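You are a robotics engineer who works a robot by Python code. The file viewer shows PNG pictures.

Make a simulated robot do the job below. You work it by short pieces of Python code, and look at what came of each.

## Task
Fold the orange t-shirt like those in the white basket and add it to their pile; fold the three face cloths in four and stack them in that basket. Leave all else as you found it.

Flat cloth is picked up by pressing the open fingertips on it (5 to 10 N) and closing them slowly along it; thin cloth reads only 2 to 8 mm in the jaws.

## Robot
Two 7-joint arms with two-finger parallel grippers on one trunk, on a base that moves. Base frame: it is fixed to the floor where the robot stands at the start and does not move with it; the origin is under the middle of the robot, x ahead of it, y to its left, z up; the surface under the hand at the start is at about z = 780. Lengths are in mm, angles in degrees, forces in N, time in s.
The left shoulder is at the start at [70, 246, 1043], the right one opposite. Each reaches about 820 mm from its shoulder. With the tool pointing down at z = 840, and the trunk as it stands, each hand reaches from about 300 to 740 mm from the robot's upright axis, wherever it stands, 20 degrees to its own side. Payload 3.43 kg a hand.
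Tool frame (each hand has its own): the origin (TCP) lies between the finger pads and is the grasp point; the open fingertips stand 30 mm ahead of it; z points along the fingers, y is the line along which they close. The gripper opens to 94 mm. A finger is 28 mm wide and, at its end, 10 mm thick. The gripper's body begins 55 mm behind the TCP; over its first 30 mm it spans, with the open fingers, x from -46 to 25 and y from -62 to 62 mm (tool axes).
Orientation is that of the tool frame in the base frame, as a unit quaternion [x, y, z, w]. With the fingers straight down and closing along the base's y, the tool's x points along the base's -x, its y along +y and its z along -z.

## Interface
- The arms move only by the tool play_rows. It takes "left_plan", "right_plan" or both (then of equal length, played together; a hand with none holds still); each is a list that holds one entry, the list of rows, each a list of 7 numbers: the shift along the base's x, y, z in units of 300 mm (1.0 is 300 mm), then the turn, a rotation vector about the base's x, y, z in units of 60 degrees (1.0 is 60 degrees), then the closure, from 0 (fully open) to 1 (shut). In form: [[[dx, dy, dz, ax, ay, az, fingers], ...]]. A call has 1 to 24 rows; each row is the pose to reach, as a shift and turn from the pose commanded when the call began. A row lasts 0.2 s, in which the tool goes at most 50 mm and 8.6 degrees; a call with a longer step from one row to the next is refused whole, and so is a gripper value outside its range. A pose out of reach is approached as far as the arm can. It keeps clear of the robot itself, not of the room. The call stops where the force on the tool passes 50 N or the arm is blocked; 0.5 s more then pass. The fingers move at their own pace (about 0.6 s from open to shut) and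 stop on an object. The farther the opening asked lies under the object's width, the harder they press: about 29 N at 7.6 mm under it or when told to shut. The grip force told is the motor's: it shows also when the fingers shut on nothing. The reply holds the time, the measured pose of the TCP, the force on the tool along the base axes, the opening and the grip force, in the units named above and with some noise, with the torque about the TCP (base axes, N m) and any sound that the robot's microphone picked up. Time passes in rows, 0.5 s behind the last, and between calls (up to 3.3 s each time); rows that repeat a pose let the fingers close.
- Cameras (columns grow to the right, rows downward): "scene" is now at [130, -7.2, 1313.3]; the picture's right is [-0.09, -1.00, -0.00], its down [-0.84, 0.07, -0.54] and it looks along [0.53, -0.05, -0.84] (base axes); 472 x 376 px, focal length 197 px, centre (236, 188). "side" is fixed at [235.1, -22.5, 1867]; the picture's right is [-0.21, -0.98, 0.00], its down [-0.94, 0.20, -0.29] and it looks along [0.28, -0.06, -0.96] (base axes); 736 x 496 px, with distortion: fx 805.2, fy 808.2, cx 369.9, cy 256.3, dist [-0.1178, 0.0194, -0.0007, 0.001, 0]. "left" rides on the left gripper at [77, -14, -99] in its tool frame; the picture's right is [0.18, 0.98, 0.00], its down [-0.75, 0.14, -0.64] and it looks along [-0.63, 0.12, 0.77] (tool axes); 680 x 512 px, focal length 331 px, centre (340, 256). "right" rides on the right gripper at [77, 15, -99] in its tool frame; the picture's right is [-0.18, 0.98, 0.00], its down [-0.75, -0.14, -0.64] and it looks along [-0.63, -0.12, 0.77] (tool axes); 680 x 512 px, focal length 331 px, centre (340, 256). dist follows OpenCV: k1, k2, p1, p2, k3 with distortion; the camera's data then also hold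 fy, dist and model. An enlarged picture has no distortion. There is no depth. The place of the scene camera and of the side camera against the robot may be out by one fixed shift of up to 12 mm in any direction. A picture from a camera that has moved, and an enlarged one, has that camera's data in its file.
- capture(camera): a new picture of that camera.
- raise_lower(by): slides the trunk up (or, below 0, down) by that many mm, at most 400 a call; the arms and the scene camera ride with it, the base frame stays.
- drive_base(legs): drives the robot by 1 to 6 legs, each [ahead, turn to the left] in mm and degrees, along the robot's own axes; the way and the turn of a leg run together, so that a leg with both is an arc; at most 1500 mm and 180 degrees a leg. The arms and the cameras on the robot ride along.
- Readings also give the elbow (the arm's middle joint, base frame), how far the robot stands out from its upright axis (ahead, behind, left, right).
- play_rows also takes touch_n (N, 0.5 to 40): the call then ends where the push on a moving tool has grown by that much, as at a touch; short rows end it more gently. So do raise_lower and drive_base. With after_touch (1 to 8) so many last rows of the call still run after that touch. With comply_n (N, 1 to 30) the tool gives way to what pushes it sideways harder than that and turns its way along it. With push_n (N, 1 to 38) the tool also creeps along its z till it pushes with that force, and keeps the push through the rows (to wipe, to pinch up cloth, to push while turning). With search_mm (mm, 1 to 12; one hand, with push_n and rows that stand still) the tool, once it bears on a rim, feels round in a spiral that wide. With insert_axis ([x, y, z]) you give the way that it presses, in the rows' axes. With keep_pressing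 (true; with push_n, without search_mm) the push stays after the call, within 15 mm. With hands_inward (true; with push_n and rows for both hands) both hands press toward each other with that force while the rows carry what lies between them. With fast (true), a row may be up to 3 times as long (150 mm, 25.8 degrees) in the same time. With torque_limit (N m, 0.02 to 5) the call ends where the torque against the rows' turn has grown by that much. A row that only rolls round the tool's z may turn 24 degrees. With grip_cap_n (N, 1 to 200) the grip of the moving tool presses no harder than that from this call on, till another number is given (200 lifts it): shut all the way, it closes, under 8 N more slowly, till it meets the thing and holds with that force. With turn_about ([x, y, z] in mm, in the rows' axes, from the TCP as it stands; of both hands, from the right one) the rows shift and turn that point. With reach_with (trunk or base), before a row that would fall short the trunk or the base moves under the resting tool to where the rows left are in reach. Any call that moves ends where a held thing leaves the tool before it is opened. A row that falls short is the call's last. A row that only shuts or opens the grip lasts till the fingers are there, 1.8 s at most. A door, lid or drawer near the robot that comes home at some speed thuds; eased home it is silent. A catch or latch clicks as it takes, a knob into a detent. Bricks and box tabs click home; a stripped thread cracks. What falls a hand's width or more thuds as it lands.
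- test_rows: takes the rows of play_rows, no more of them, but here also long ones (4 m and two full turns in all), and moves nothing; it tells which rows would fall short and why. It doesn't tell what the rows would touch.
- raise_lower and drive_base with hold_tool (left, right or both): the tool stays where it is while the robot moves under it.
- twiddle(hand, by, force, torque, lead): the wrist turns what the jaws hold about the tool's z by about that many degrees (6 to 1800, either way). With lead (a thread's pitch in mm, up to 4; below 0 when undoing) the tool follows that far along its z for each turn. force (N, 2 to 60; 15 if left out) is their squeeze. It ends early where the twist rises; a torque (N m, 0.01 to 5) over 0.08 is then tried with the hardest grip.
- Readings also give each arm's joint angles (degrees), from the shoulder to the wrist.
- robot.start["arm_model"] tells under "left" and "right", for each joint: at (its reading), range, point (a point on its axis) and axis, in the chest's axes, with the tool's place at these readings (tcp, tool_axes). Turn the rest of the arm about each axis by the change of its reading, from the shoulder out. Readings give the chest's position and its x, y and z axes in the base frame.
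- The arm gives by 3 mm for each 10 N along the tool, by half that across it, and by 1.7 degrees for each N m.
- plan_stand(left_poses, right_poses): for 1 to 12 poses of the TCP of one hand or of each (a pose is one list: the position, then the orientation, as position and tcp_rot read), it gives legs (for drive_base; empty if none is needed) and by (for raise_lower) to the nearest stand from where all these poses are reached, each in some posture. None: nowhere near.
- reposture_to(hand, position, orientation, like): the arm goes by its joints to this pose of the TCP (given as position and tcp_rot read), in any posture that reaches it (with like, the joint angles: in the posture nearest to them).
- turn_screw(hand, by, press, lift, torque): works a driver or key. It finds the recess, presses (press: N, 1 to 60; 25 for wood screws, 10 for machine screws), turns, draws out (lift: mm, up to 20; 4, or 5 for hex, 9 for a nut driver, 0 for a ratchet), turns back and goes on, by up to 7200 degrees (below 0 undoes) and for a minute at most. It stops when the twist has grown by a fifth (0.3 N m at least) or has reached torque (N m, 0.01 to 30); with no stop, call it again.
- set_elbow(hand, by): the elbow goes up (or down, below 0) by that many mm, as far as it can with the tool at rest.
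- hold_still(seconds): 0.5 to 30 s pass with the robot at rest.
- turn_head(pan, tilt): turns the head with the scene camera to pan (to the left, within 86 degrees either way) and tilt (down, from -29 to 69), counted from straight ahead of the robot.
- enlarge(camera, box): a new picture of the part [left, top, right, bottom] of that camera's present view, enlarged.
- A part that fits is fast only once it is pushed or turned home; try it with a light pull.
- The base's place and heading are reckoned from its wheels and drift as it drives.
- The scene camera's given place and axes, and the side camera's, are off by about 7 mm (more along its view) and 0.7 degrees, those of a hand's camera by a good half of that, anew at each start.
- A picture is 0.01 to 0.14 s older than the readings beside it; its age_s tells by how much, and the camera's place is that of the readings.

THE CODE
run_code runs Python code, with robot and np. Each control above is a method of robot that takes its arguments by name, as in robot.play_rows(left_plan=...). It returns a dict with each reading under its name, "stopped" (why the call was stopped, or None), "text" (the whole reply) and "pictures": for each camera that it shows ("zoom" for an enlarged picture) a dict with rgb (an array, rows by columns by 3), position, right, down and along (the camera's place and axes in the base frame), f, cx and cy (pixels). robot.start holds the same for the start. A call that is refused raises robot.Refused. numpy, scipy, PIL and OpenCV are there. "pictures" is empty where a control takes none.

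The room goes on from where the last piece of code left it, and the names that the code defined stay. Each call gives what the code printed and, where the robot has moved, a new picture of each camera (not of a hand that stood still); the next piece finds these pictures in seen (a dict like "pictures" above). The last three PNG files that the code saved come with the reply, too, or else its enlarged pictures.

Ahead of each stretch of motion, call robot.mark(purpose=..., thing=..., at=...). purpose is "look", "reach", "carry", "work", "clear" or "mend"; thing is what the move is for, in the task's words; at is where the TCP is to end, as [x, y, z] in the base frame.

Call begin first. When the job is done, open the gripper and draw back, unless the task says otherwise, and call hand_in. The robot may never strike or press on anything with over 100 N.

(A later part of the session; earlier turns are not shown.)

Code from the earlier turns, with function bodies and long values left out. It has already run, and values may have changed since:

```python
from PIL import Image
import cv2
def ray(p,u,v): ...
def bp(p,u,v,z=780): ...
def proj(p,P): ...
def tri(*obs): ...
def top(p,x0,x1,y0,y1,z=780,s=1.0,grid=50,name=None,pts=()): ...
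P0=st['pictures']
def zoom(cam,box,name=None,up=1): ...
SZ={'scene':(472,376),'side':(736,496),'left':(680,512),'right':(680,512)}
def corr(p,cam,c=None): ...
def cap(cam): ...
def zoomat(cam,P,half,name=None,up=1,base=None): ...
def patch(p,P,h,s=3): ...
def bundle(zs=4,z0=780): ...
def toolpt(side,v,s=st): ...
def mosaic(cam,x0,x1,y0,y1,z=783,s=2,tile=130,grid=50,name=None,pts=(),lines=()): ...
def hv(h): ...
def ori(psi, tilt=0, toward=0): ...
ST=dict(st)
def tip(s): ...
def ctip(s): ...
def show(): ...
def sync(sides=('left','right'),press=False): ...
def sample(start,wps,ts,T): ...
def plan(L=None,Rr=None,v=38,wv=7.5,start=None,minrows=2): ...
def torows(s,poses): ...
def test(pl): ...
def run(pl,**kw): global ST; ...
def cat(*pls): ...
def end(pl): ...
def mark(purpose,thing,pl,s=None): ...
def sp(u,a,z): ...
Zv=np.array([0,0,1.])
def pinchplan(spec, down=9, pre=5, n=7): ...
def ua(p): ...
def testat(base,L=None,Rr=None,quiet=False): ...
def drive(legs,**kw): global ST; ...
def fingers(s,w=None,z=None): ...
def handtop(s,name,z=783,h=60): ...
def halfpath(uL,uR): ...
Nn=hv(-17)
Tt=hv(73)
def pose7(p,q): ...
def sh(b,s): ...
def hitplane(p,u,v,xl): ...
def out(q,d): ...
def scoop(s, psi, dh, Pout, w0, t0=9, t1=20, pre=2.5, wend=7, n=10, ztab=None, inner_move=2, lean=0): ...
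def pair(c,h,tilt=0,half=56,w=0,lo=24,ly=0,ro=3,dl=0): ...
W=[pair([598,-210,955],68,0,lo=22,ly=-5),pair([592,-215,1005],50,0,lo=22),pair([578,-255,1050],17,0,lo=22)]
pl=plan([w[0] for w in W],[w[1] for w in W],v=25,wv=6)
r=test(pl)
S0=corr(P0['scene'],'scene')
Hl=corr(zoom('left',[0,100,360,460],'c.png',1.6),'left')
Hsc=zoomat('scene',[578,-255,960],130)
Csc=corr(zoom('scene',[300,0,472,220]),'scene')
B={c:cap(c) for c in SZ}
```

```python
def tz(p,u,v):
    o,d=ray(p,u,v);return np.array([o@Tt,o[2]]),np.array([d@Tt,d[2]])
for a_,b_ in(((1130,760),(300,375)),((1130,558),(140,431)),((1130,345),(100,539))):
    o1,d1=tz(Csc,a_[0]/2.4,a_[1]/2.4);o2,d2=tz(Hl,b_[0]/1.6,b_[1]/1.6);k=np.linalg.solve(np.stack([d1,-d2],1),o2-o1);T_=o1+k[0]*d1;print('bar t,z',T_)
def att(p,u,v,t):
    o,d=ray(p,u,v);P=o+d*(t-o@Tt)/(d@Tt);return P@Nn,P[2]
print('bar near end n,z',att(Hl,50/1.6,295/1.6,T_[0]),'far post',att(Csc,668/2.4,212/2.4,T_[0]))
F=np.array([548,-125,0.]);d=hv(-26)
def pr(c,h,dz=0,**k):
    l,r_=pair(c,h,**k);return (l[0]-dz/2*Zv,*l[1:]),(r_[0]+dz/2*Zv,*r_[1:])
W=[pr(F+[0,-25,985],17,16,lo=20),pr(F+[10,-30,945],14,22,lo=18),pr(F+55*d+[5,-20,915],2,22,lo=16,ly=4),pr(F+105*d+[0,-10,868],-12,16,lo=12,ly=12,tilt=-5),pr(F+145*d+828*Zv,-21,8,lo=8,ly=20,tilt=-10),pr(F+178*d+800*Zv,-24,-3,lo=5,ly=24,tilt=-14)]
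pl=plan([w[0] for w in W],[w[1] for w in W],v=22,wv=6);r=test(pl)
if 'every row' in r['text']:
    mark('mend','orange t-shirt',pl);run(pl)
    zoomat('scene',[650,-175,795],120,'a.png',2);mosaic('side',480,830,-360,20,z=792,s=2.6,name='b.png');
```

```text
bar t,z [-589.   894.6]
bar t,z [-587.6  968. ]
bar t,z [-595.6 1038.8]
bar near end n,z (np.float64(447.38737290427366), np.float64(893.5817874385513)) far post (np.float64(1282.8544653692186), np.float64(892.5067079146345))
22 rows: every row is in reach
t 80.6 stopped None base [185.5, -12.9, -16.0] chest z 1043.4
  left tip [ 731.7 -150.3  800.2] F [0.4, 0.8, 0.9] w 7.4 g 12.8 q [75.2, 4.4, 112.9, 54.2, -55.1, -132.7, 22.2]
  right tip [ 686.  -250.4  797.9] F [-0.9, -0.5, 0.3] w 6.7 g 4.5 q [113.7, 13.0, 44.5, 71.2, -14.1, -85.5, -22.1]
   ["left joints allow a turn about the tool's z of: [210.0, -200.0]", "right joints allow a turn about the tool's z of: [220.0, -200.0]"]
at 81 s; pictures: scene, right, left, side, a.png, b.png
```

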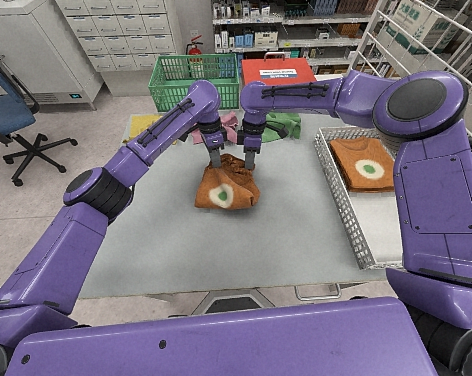

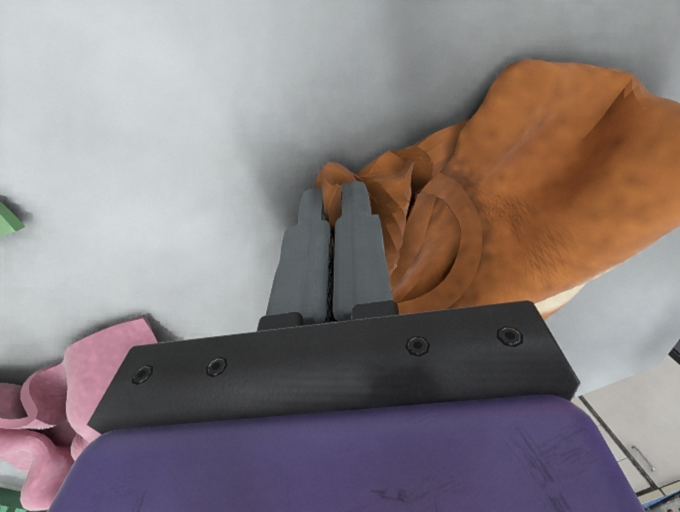

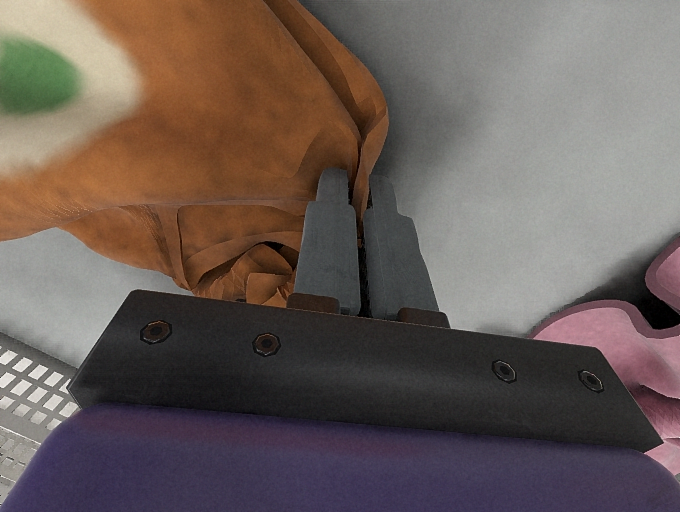

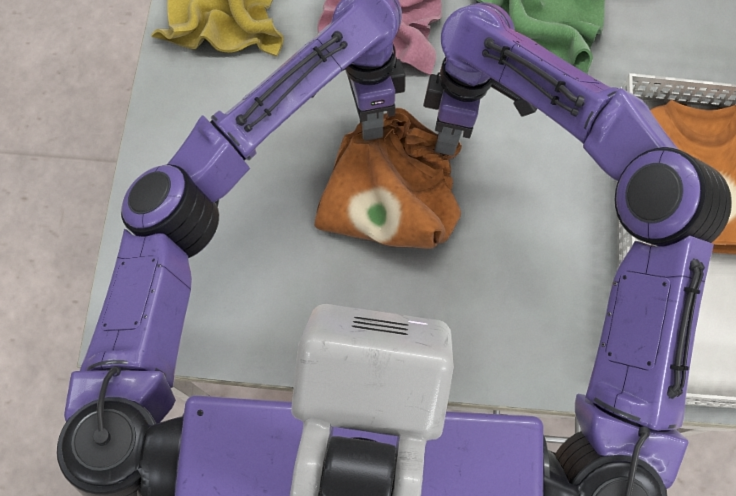

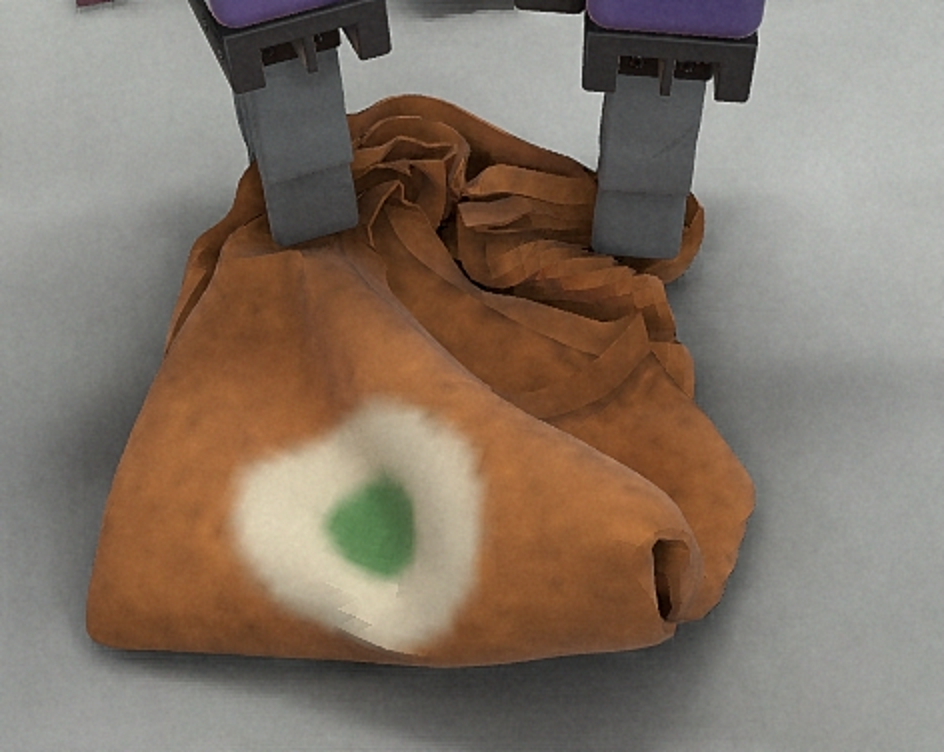

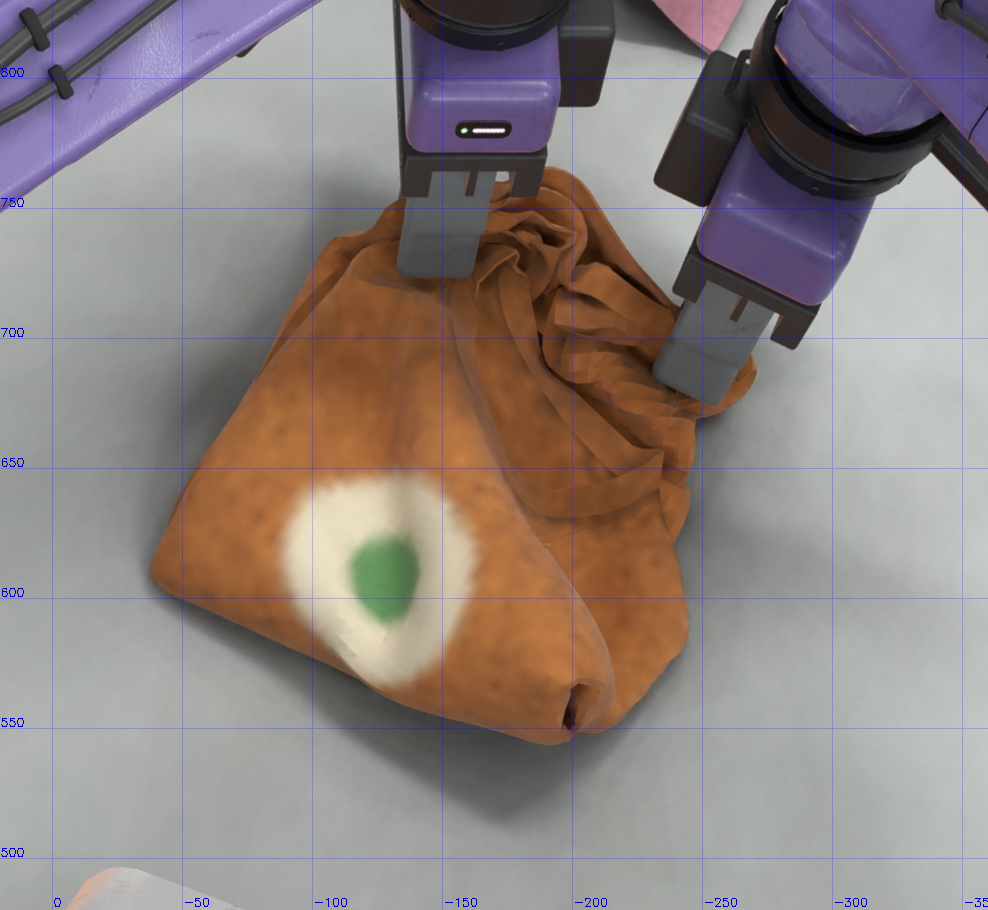

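```python
tr=ctip('right');d=hv(-24);e=hv(-114)
a=plan(None,[(tr+8*d+14*e-3*Zv,ori(66,-12,-24),0),(tr+24*d+14*e-1*Zv,ori(66,-6,-24),34)],v=10)
b=plan(None,[(tr+44*d+14*e+6*Zv,ori(66),34),(tr+30*d+25*e+60*Zv,ori(55),34)],v=18,start=end(a))
pl=cat(a,b);r=test(pl)
if 'every row' in r['text']:
    mark('mend','orange t-shirt',pl);run(pl)
    Ms=zoomat('scene',[650,-215,800],85,'a.png',2);Md=zoomat('side',[650,-215,800],85,'b.png',1.4);Mr=zoomat('right',[640,-225,800],80,'c.png',1.4)
```

```text
12 rows: every row is in reach
t 84.4 stopped None base [185.5, -12.9, -16.0] chest z 1043.9
  left tip [ 731.7 -150.4  800.1] F [0.3, 0.7, 0.7] w 7.4 g 12.2 q [75.1, 4.5, 112.9, 54.3, -55.3, -132.6, 22.2]
  right tip [ 703.7 -285.9  857.4] F [0.1, 1.2, -0.1] w 33.9 g 0.1 q [126.7, 15.0, 40.0, 80.4, -22.4, -77.2, -10.8]
   ["right joints allow a turn about the tool's z of: [190.0, -210.0]"]
at 86 s; pictures: scene, right, side, a.png, b.png, c.png
```

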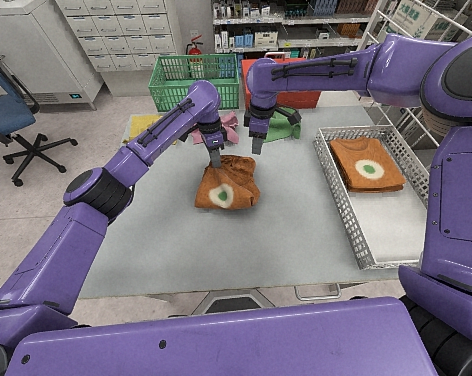

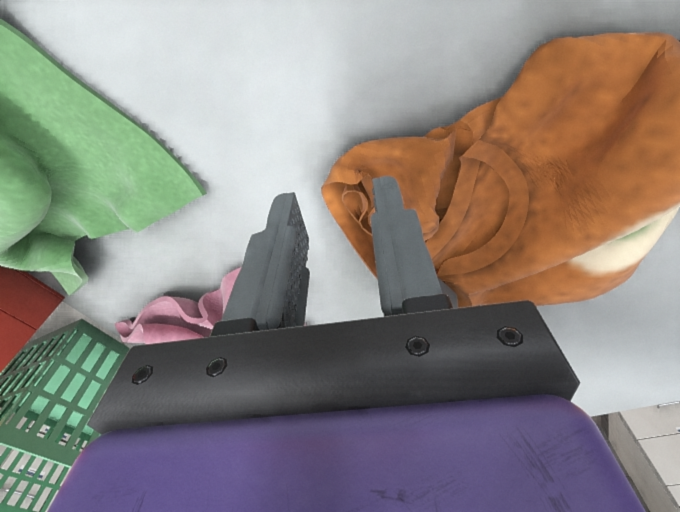

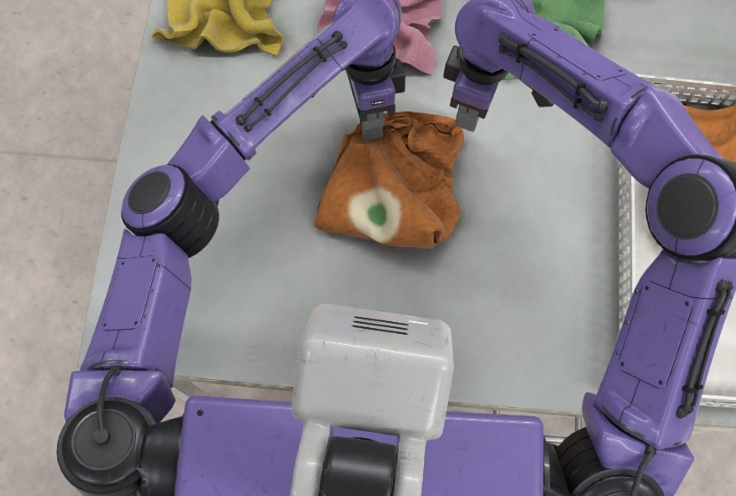

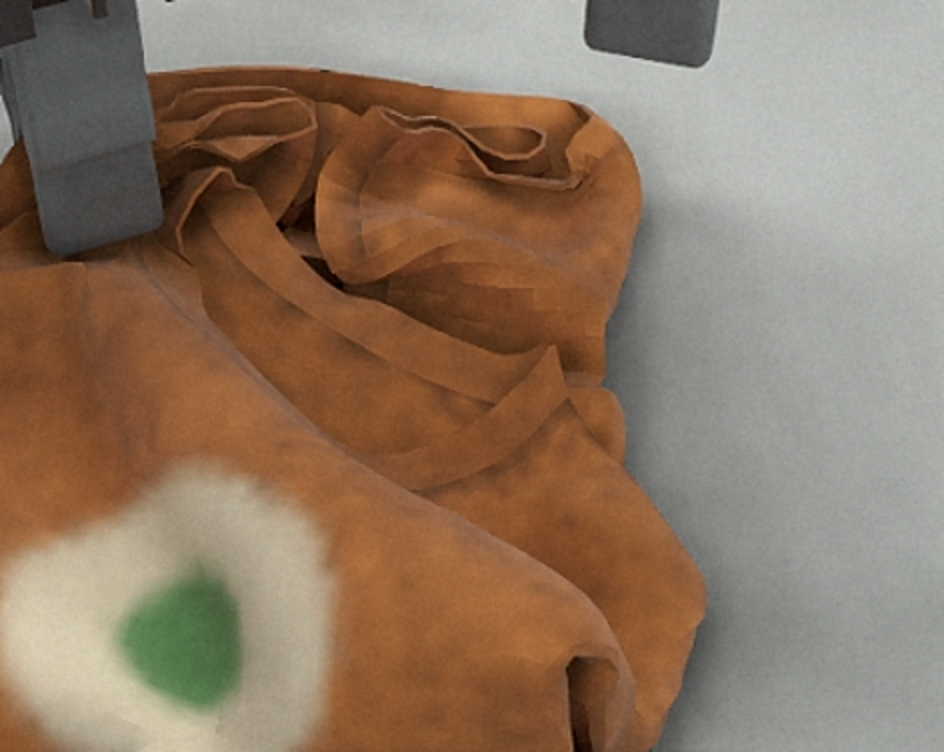

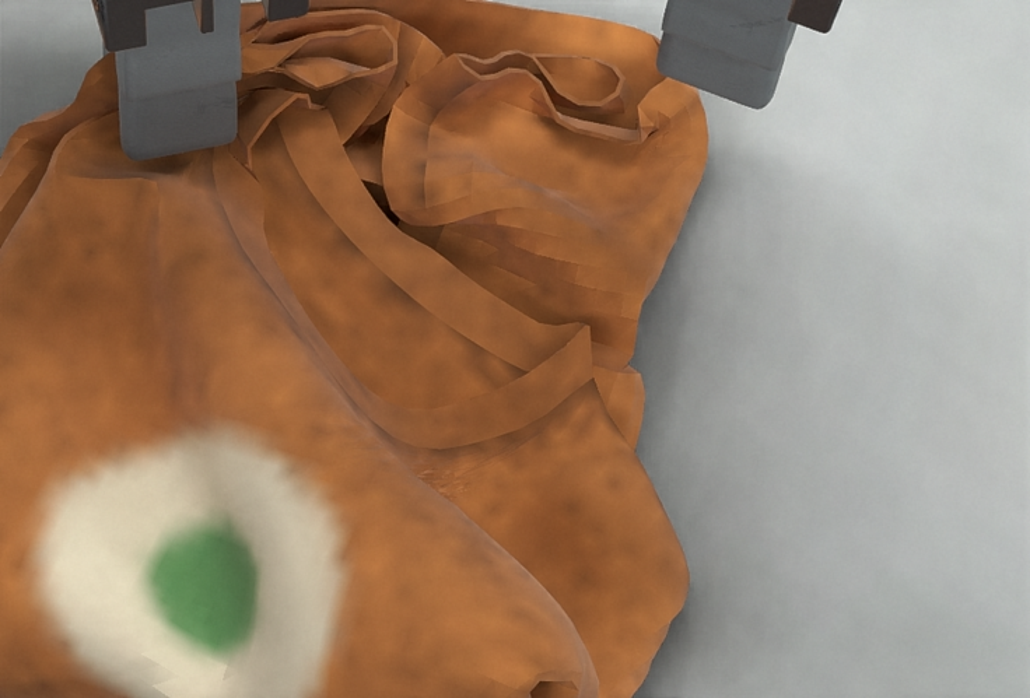

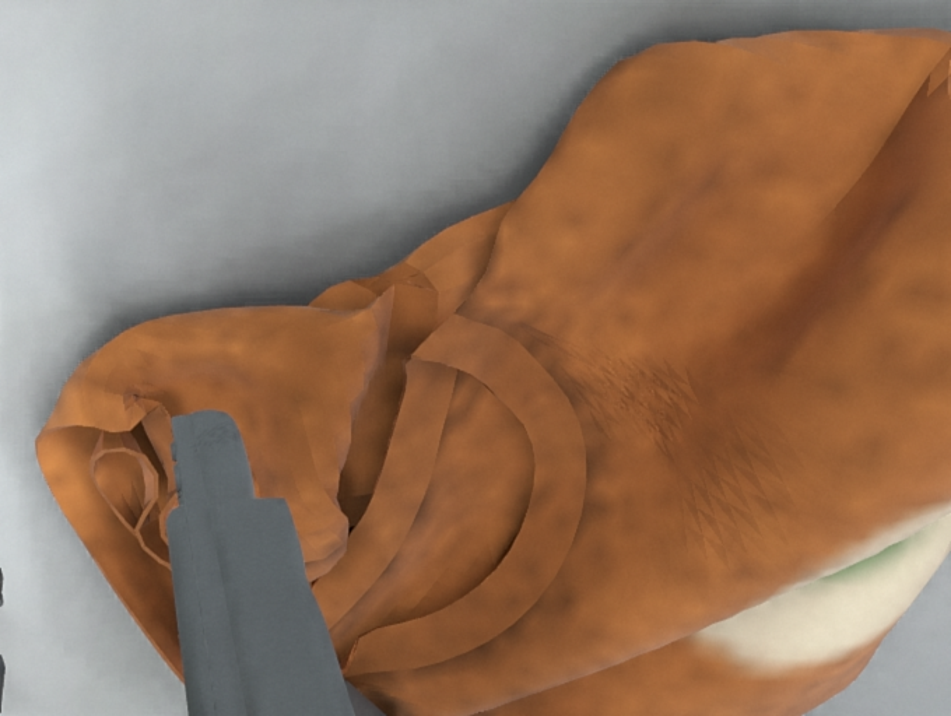

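```python
def T3(a,b,c=None):
    o=[]
    if a: o.append((Ms,a[0]/2,a[1]/2))
    if b: o.append((Md,b[0]/1.4,b[1]/1.4))
    if c: o.append((Mr,c[0]/1.4,c[1]/1.4))
    return tri(*o)
for n,v in dict(tipR=((555,345),(590,325),(410,360)),baseR=((567,400),(593,378),(458,313)),edge=((625,465),(635,455),(512,205)),bulge=((705,590),(688,575),(625,60)),under=((612,392),(640,372),(405,262)),
 tipL=((222,168),(305,95)),hemR=((590,115),None,(38,440)),hemflap=((582,185),(642,140)),hemflapL=((380,110),(458,58)),printtop=((215,463),(240,428)),loop=((578,657),(545,681)),neckfront=((415,490),(440,447),(587,490))).items(): print(n,T3(*v))
```

```text
tipR (array([ 651.3, -235.4,  801.1]), [0.5, 1.3, 0.8])
baseR (array([ 638.8, -233.8,  795.9]), [0.3, 1.8, 1.6])
edge (array([ 619.5, -241.4,  789.3]), [1.0, 2.1, 3.0])
bulge (array([ 588.2, -247.5,  780.8]), [1.0, 2.3, 1.5])
under (array([ 641.3, -247.5,  788. ]), [0.4, 1.6, 2.1])
tipL (array([ 725.1, -178.8,  807.4]), [0.0, 0.0])
hemR (array([ 727.5, -277.1,  786.1]), [2.4, 2.4])
hemflap (array([ 703.1, -263.8,  788.8]), [1.8, 1.8])
hemflapL (array([ 723.9, -218.4,  813.3]), [1.1, 1.1])
printtop (array([ 635.3, -144.3,  821.3]), [2.2, 2.2])
loop (array([ 552.6, -196.6,  837.7]), [0.3, 0.3])
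neckfront (array([ 629.6, -187.8,  805.9]), [7.0, 3.8, 10.3])
at 86 s; pictures: none, as the robot has not moved
```

```python
g=np.array([637,-235,0.])-9*hv(-70)
a=plan(None,[(g+[8,-8,838],ori(24),36),(g+[0,0,812],ori(20,5,110),36),(g+791*Zv,ori(20,5,110),36)],v=24)
p,q,w=a['right'][-1]
b={'right':[(p+(-10*hv(-70)-1.5*Zv)*min(1,(i+1)/7),q,w*max(0,1-(i+1)/7)) for i in range(8)]}
pl=cat(a,b);r=test(pl)
if 'every row' in r['text']:
    mark('mend','orange t-shirt',pl);run(pl)
    Ms=zoomat('scene',[650,-215,800],85,'a.png',2);Mr=zoomat('right',tip('right'),60,'c.png',1.4)
```

```text
17 rows: every row is in reach
t 93.0 stopped None base [185.5, -13.0, -16.0] chest z 1042.9
  left tip [ 731.4 -150.4  800.2] F [0.1, 0.1, 0.9] w 7.4 g 12.3 q [75.2, 4.5, 112.9, 54.4, -55.1, -132.7, 22.3]
  right tip [ 631.9 -213.6  790.2] F [-0.1, -0.3, 3.8] w 4.0 g 28.9 q [131.5, 8.3, 33.1, 98.7, -20.0, -55.0, 22.4]
   ["right joints allow a turn about the tool's z of: [130.0, -230.0]"]
at 94 s; pictures: scene, right, side, a.png, c.png
```

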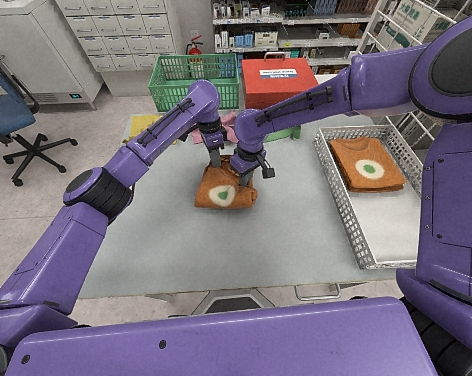

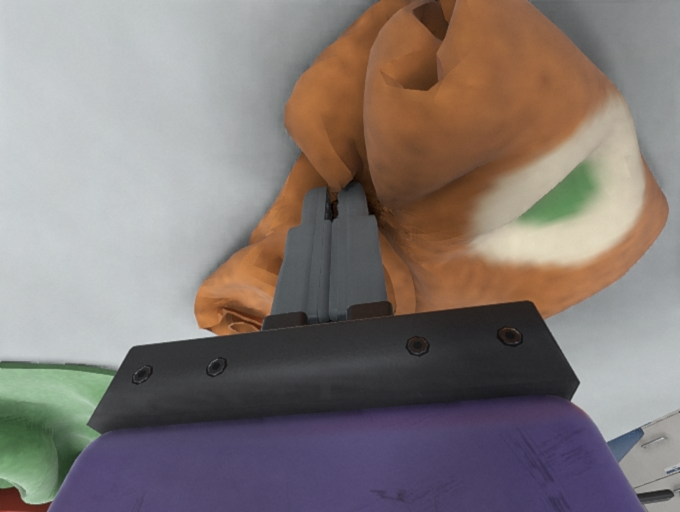

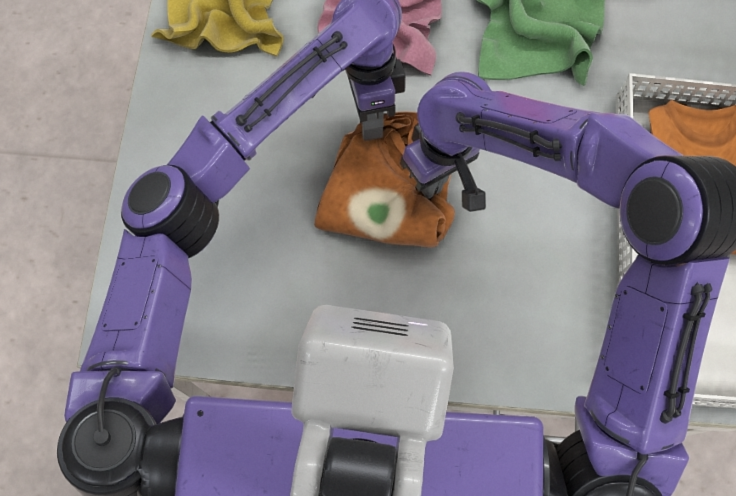

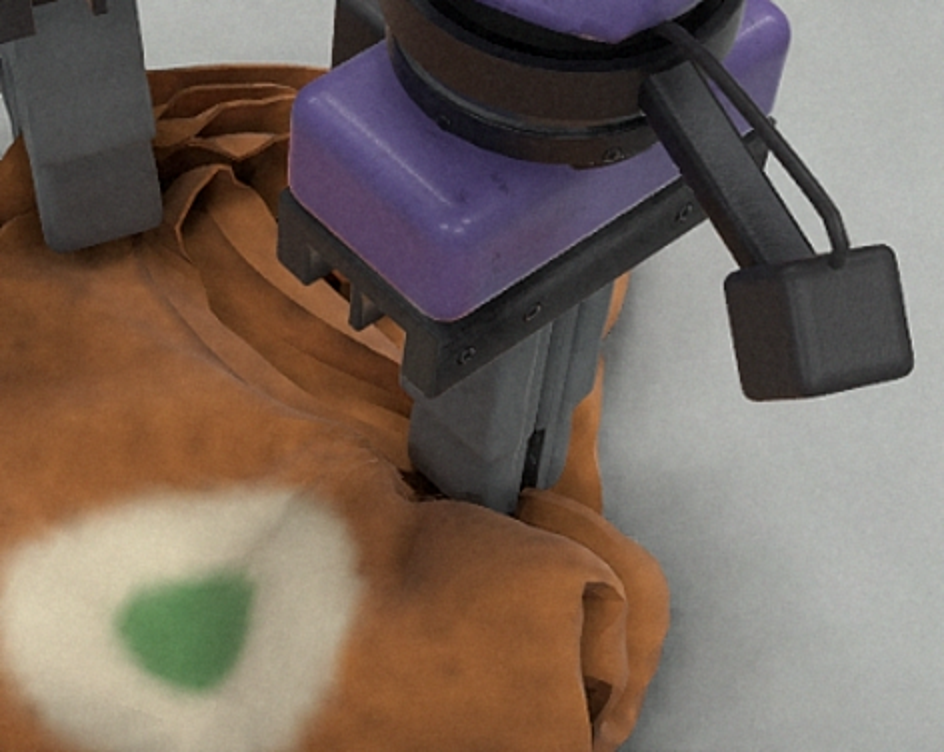

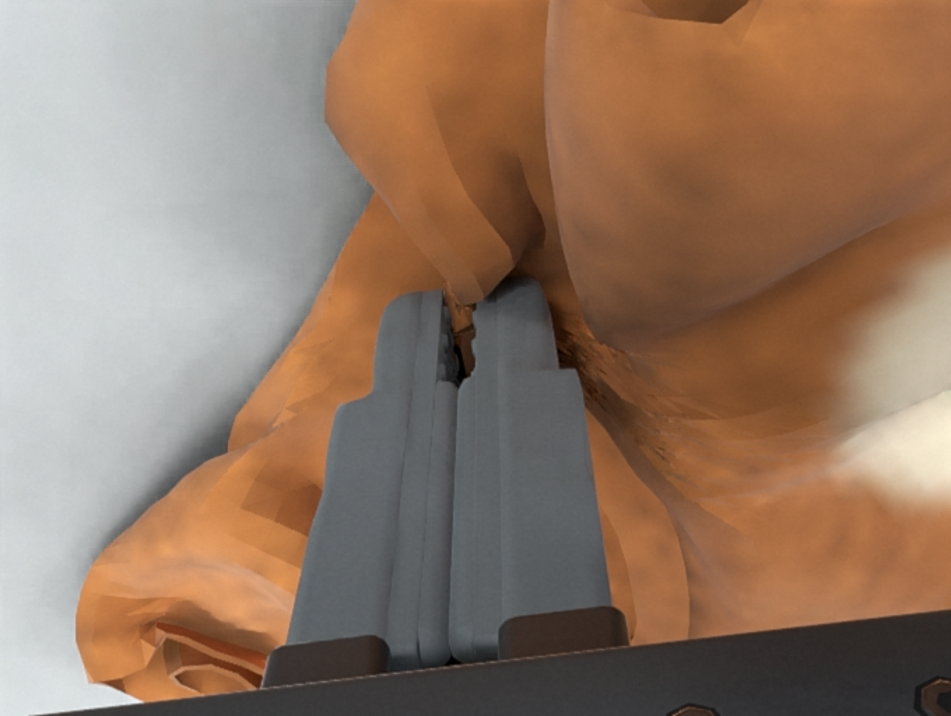

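```python
sync(['right'],press=True)
pl=plan(None,[([642,-232,818],ori(26,5,110),0),([682,-252,830],ori(38,8,110),0),([720,-252,822],ori(46,10,110),0)],v=16);r=test(pl)
if 'every row' in r['text']:
    mark('mend','orange t-shirt',pl);run(pl)
    Ms=zoomat('scene',[660,-175,795],120,'a.png',2);mosaic('side',480,830,-360,20,z=795,s=2.6,name='b.png');
```

```text
10 rows: every row is in reach
t 99.8 stopped None base [185.5, -12.9, -16.0] chest z 1043.4
  left tip [ 731.9 -150.3  800. ] F [0.9, 0.0, 0.8] w 7.4 g 12.2 q [75.1, 4.5, 112.9, 54.4, -55.3, -132.6, 22.2]
  right tip [ 719.4 -251.9  821.9] F [-1.0, 0.3, -0.4] w 3.8 g 28.5 q [117.0, 12.0, 42.7, 69.8, -14.0, -79.1, -6.6]
   ["right joints allow a turn about the tool's z of: [120.0, -190.0]"]
at 100 s; pictures: scene, right, side, a.png, b.png
```

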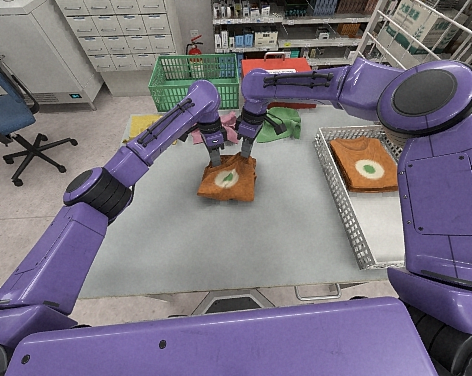

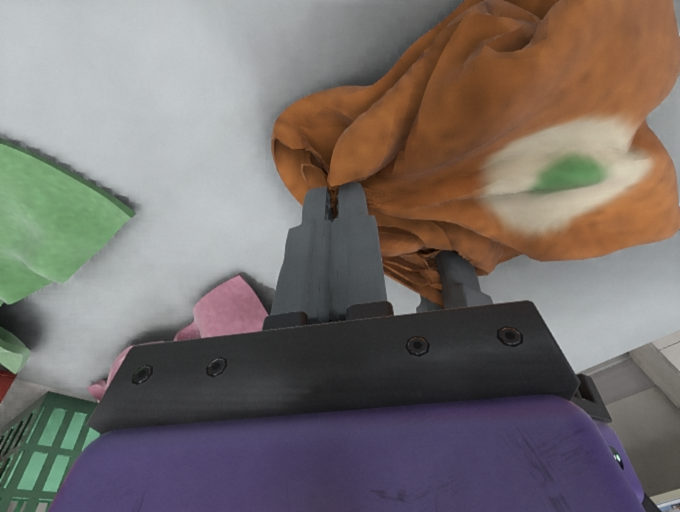

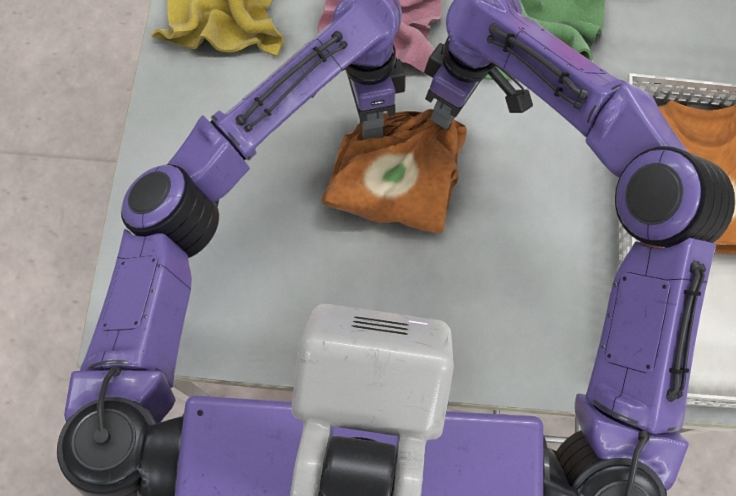

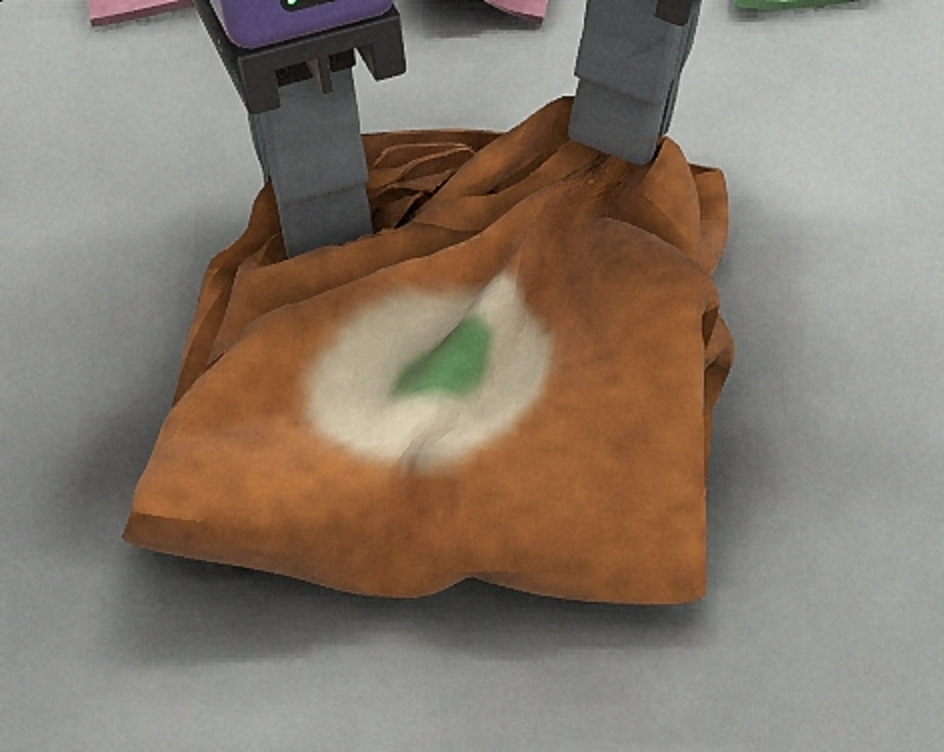

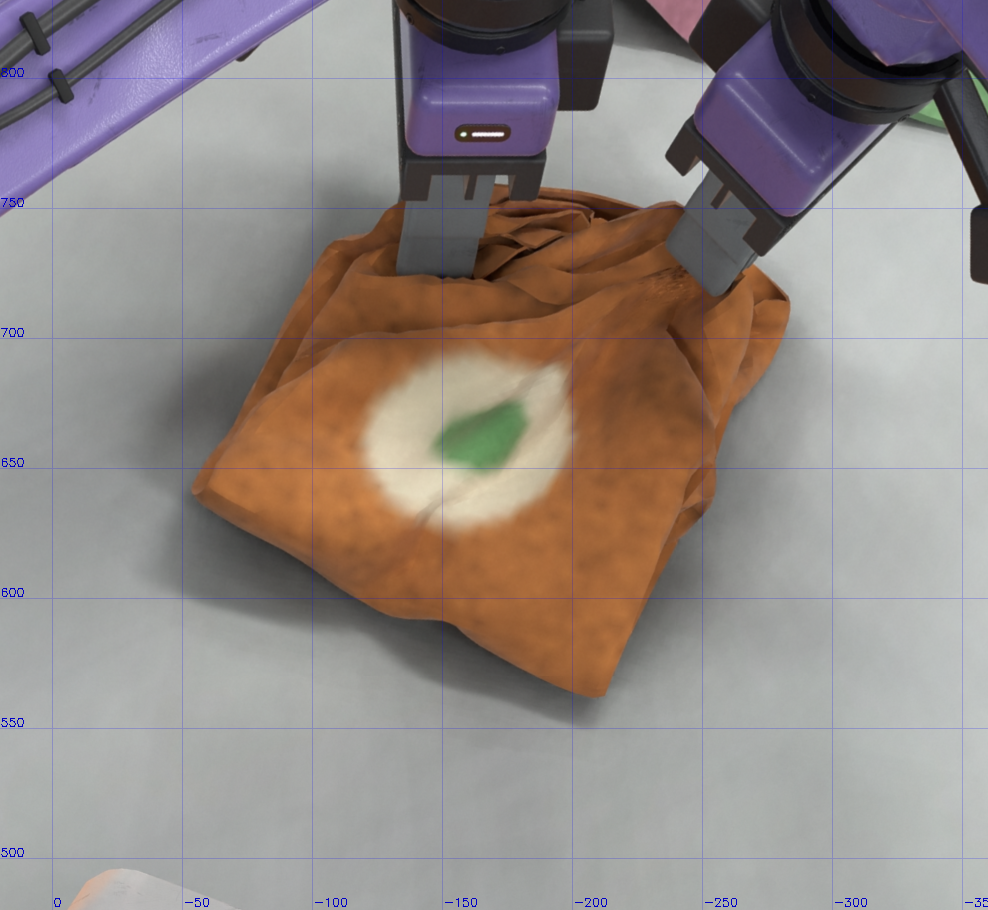

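```python
tl,tr=ctip('left'),ctip('right');d=hv(-44);e=hv(0)
a=plan([(tl+4*e,None,0),(tl+19*e+1*Zv,out(ori(-90,-6,0),3),36)],[(tr+[-2,-4,-14],None,0),(tr+[-2,-4,-15]+15*d,ori(46,5,110),36)],v=10)
b=plan([(tl+52*e+2*Zv,ori(-90),36),(tl+50*e+[0,25,60],ori(-85),50)],[(tr+[-2,-4,-17]+45*d,ori(46),36),(tr+[-5,-8,40]+50*d,ori(46),50)],v=18,start=end(a))
pl=cat(a,b);r=test(pl)
if 'every row' in r['text']:
    mark('mend','orange t-shirt',pl);run(pl)
    Ms=zoomat('scene',[680,-185,795],120,'a.png',2);mosaic('side',500,850,-360,20,z=795,s=2.6,name='b.png');Mr=zoomat('right',[680,-225,800],100,'c.png',1.4)
```

```text
14 rows: every row is in reach
t 103.4 stopped None base [185.5, -12.9, -16.0] chest z 1043.4
  left tip [ 782.4 -125.2  860.1] F [1.0, 0.3, 0.4] w 49.4 g 0.1 q [79.7, 9.6, 115.3, 60.8, -62.0, -133.1, 25.9]
  right tip [ 751.  -294.6  861.5] F [0.9, 0.6, 0.7] w 49.1 g 0.0 q [119.3, 8.8, 40.8, 62.0, -16.3, -85.5, -5.2]
   ["left joints allow a turn about the tool's z of: [210.0, -200.0]", "right joints allow a turn about the tool's z of: [200.0, -190.0]"]
at 103 s; pictures: scene, right, left, side, a.png, b.png, c.png
```

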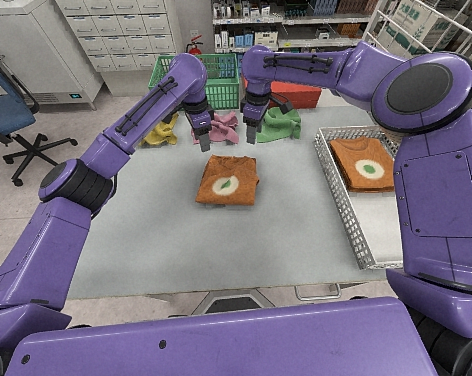

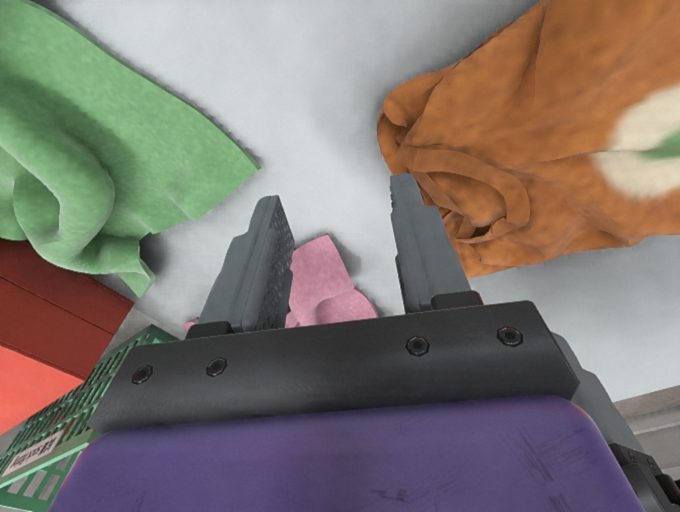

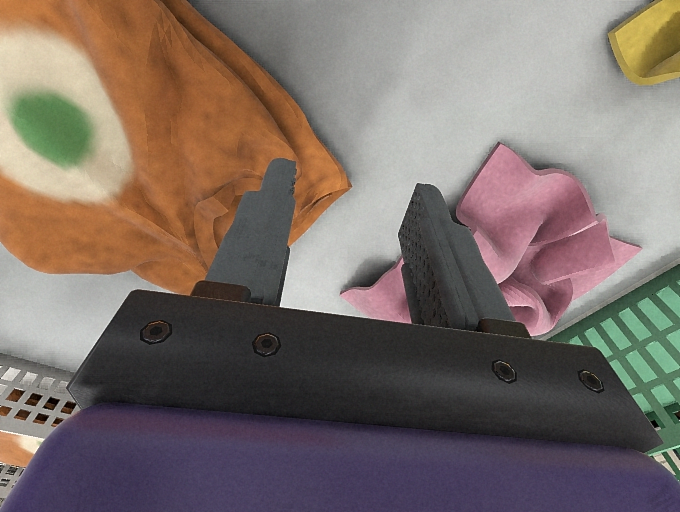

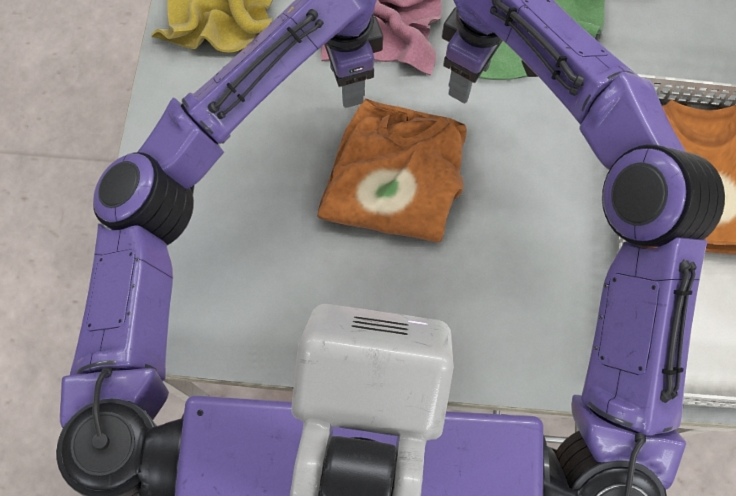

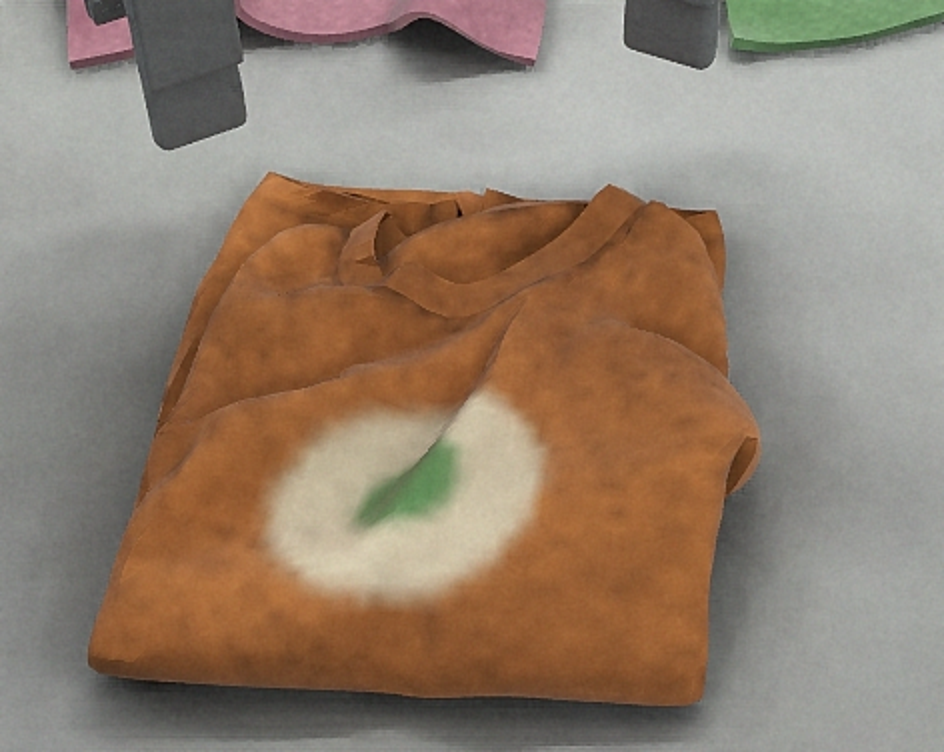

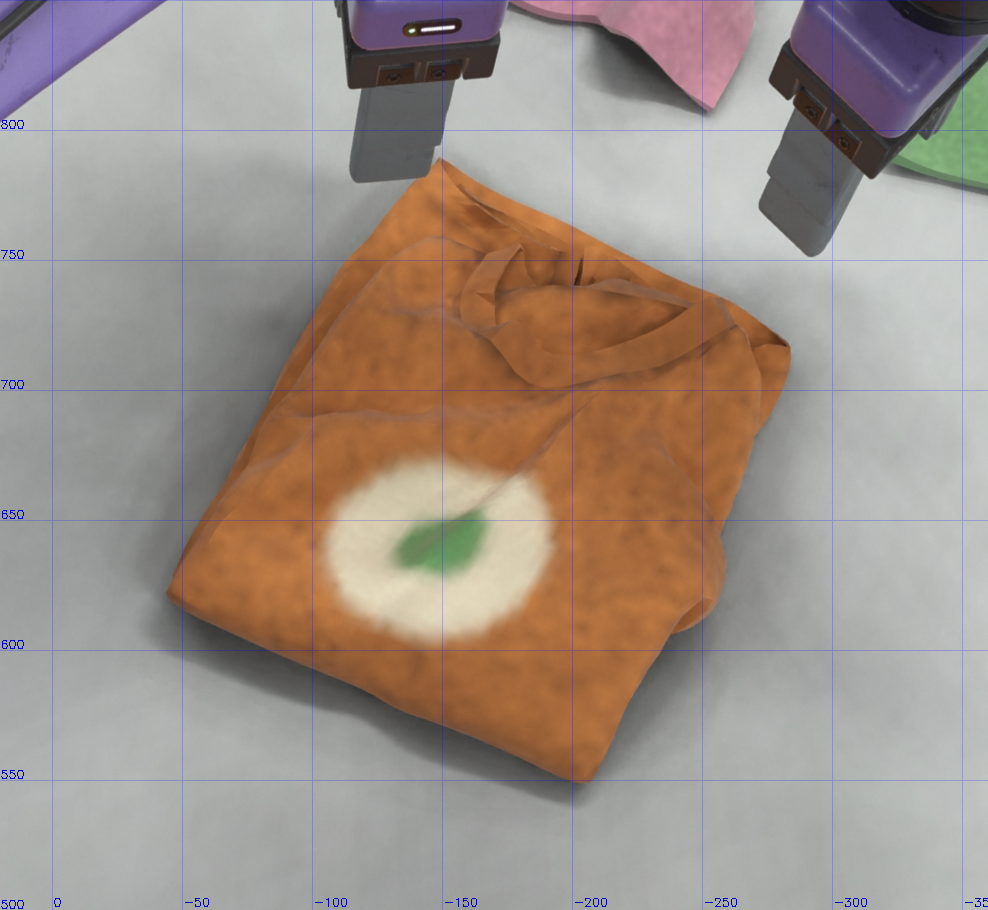

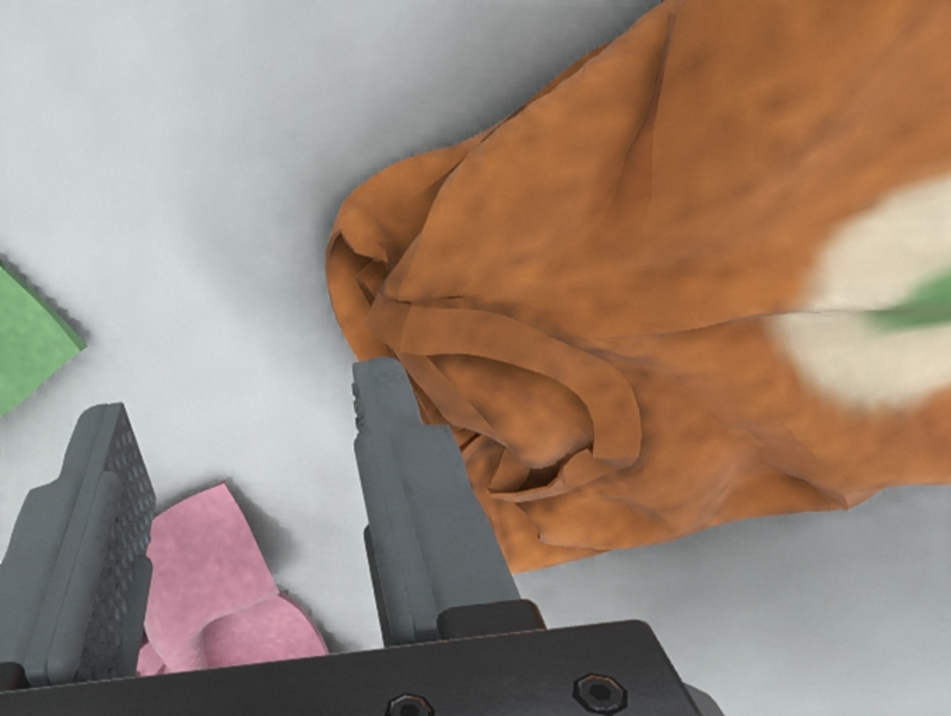

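```python
def heightmap(pics,x0,x1,y0,y1,z0=778,z1=850,s=1.5,win=5,name=None,ref=0):
    zs=np.arange(z0,z1,1.5);S_=[]
    G=lambda a,sg:cv2.GaussianBlur(a,(0,0),sg*s)
    for z in zs:
        T=[]
        for p in pics:
            g=np.log(top(p,x0,x1,y0,y1,z=z,s=s,grid=0).astype(np.float32).sum(2)+20);g=G(g,.7)-G(g,4);T.append(g/np.sqrt(G(g*g,win)+1e-5))
        sc=[G(T[i]*T[j],win) for i in range(len(T)) for j in range(i)]
        S_.append(sum(np.maximum(c,0)**2 for c in sc))
    S_=np.array(S_);Z=zs[S_.argmax(0)]
    if name:
        col=cv2.applyColorMap(np.clip((Z-z0)/(z1-z0)*255,0,255).astype(np.uint8),cv2.COLORMAP_JET)[...,::-1]
        base=top(pics[ref],x0,x1,y0,y1,z=float(np.median(Z)),s=s,grid=0)
        im=cv2.resize(cv2.addWeighted(col,.45,base,.55,0),None,fx=2,fy=2)
        for x in range(int(x0)+10,int(x1),20):
            for y in range(int(y0)+10,int(y1),20):
                i,j=int((x1-x)*s),int((y1-y)*s);cv2.putText(im,str(int(Z[i,j]-781)),(2*j-8,2*i+4),0,.42,(255,255,255),1)
        Image.fromarray(im).save(name)
    return Z
Cc=[670,-170,800]
PP=[zoomat(c,Cc,135) for c in('side','scene','left','right')]
Z=heightmap(PP,530,810,-310,-30,name='a.png')
zoom('left',[100,0,420,240],'b.png',1.4);
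```

```text
at 103 s; pictures: a.png, b.png
```

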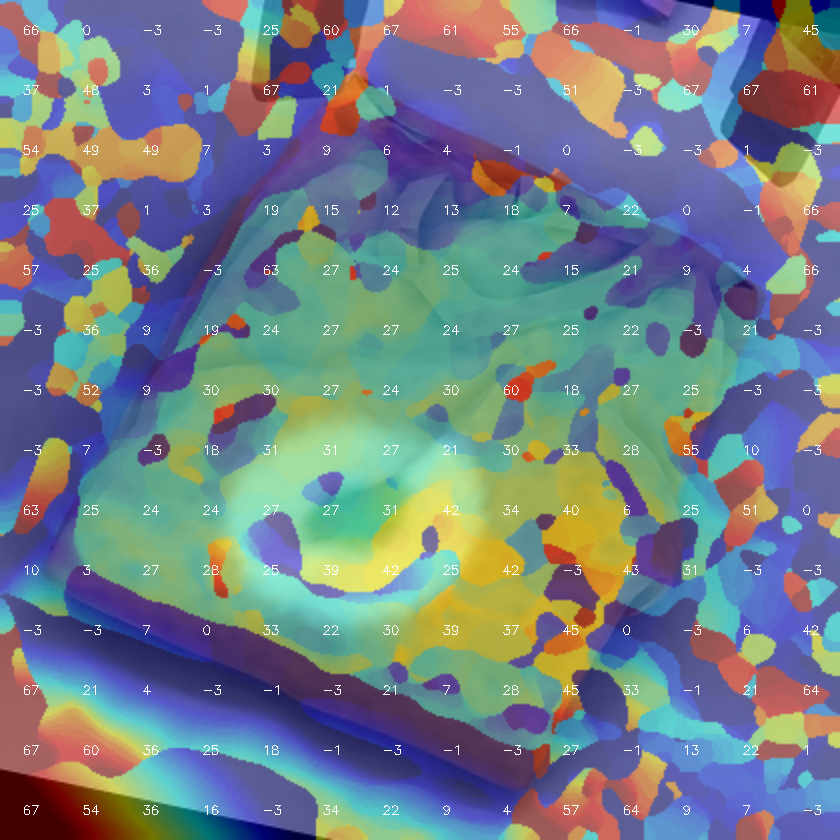

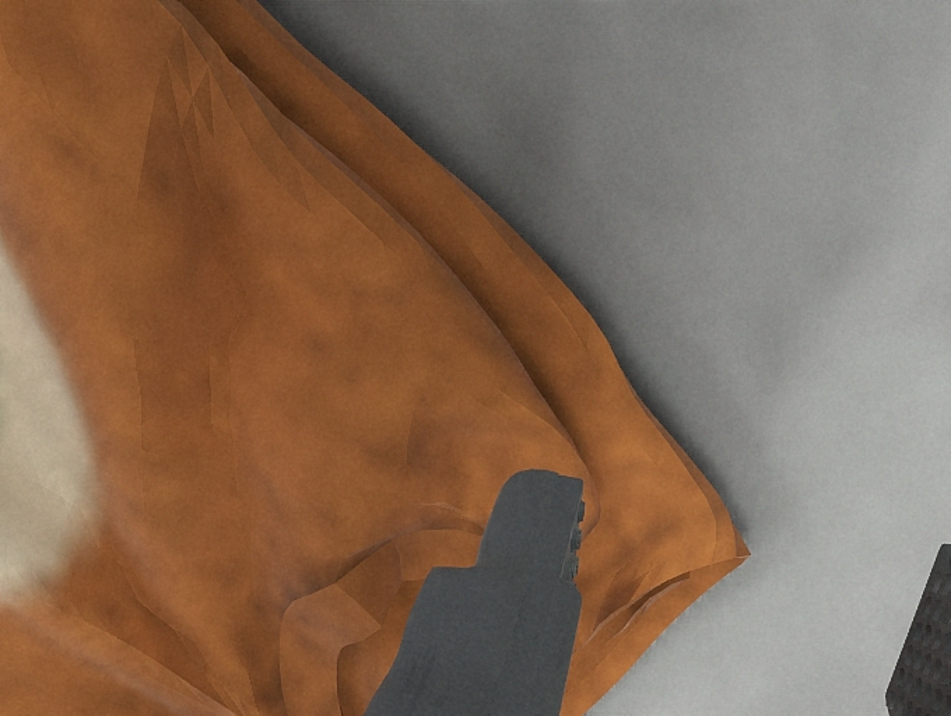

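```python
Ms=zoomat('scene',[735,-210,798],70,'a.png',2);Md=zoomat('side',[735,-210,798],65,'b.png',1.4);Mr=zoomat('right',[730,-225,798],60,'c.png',1.4)
```

```text
at 103 s; pictures: a.png, b.png, c.png
```

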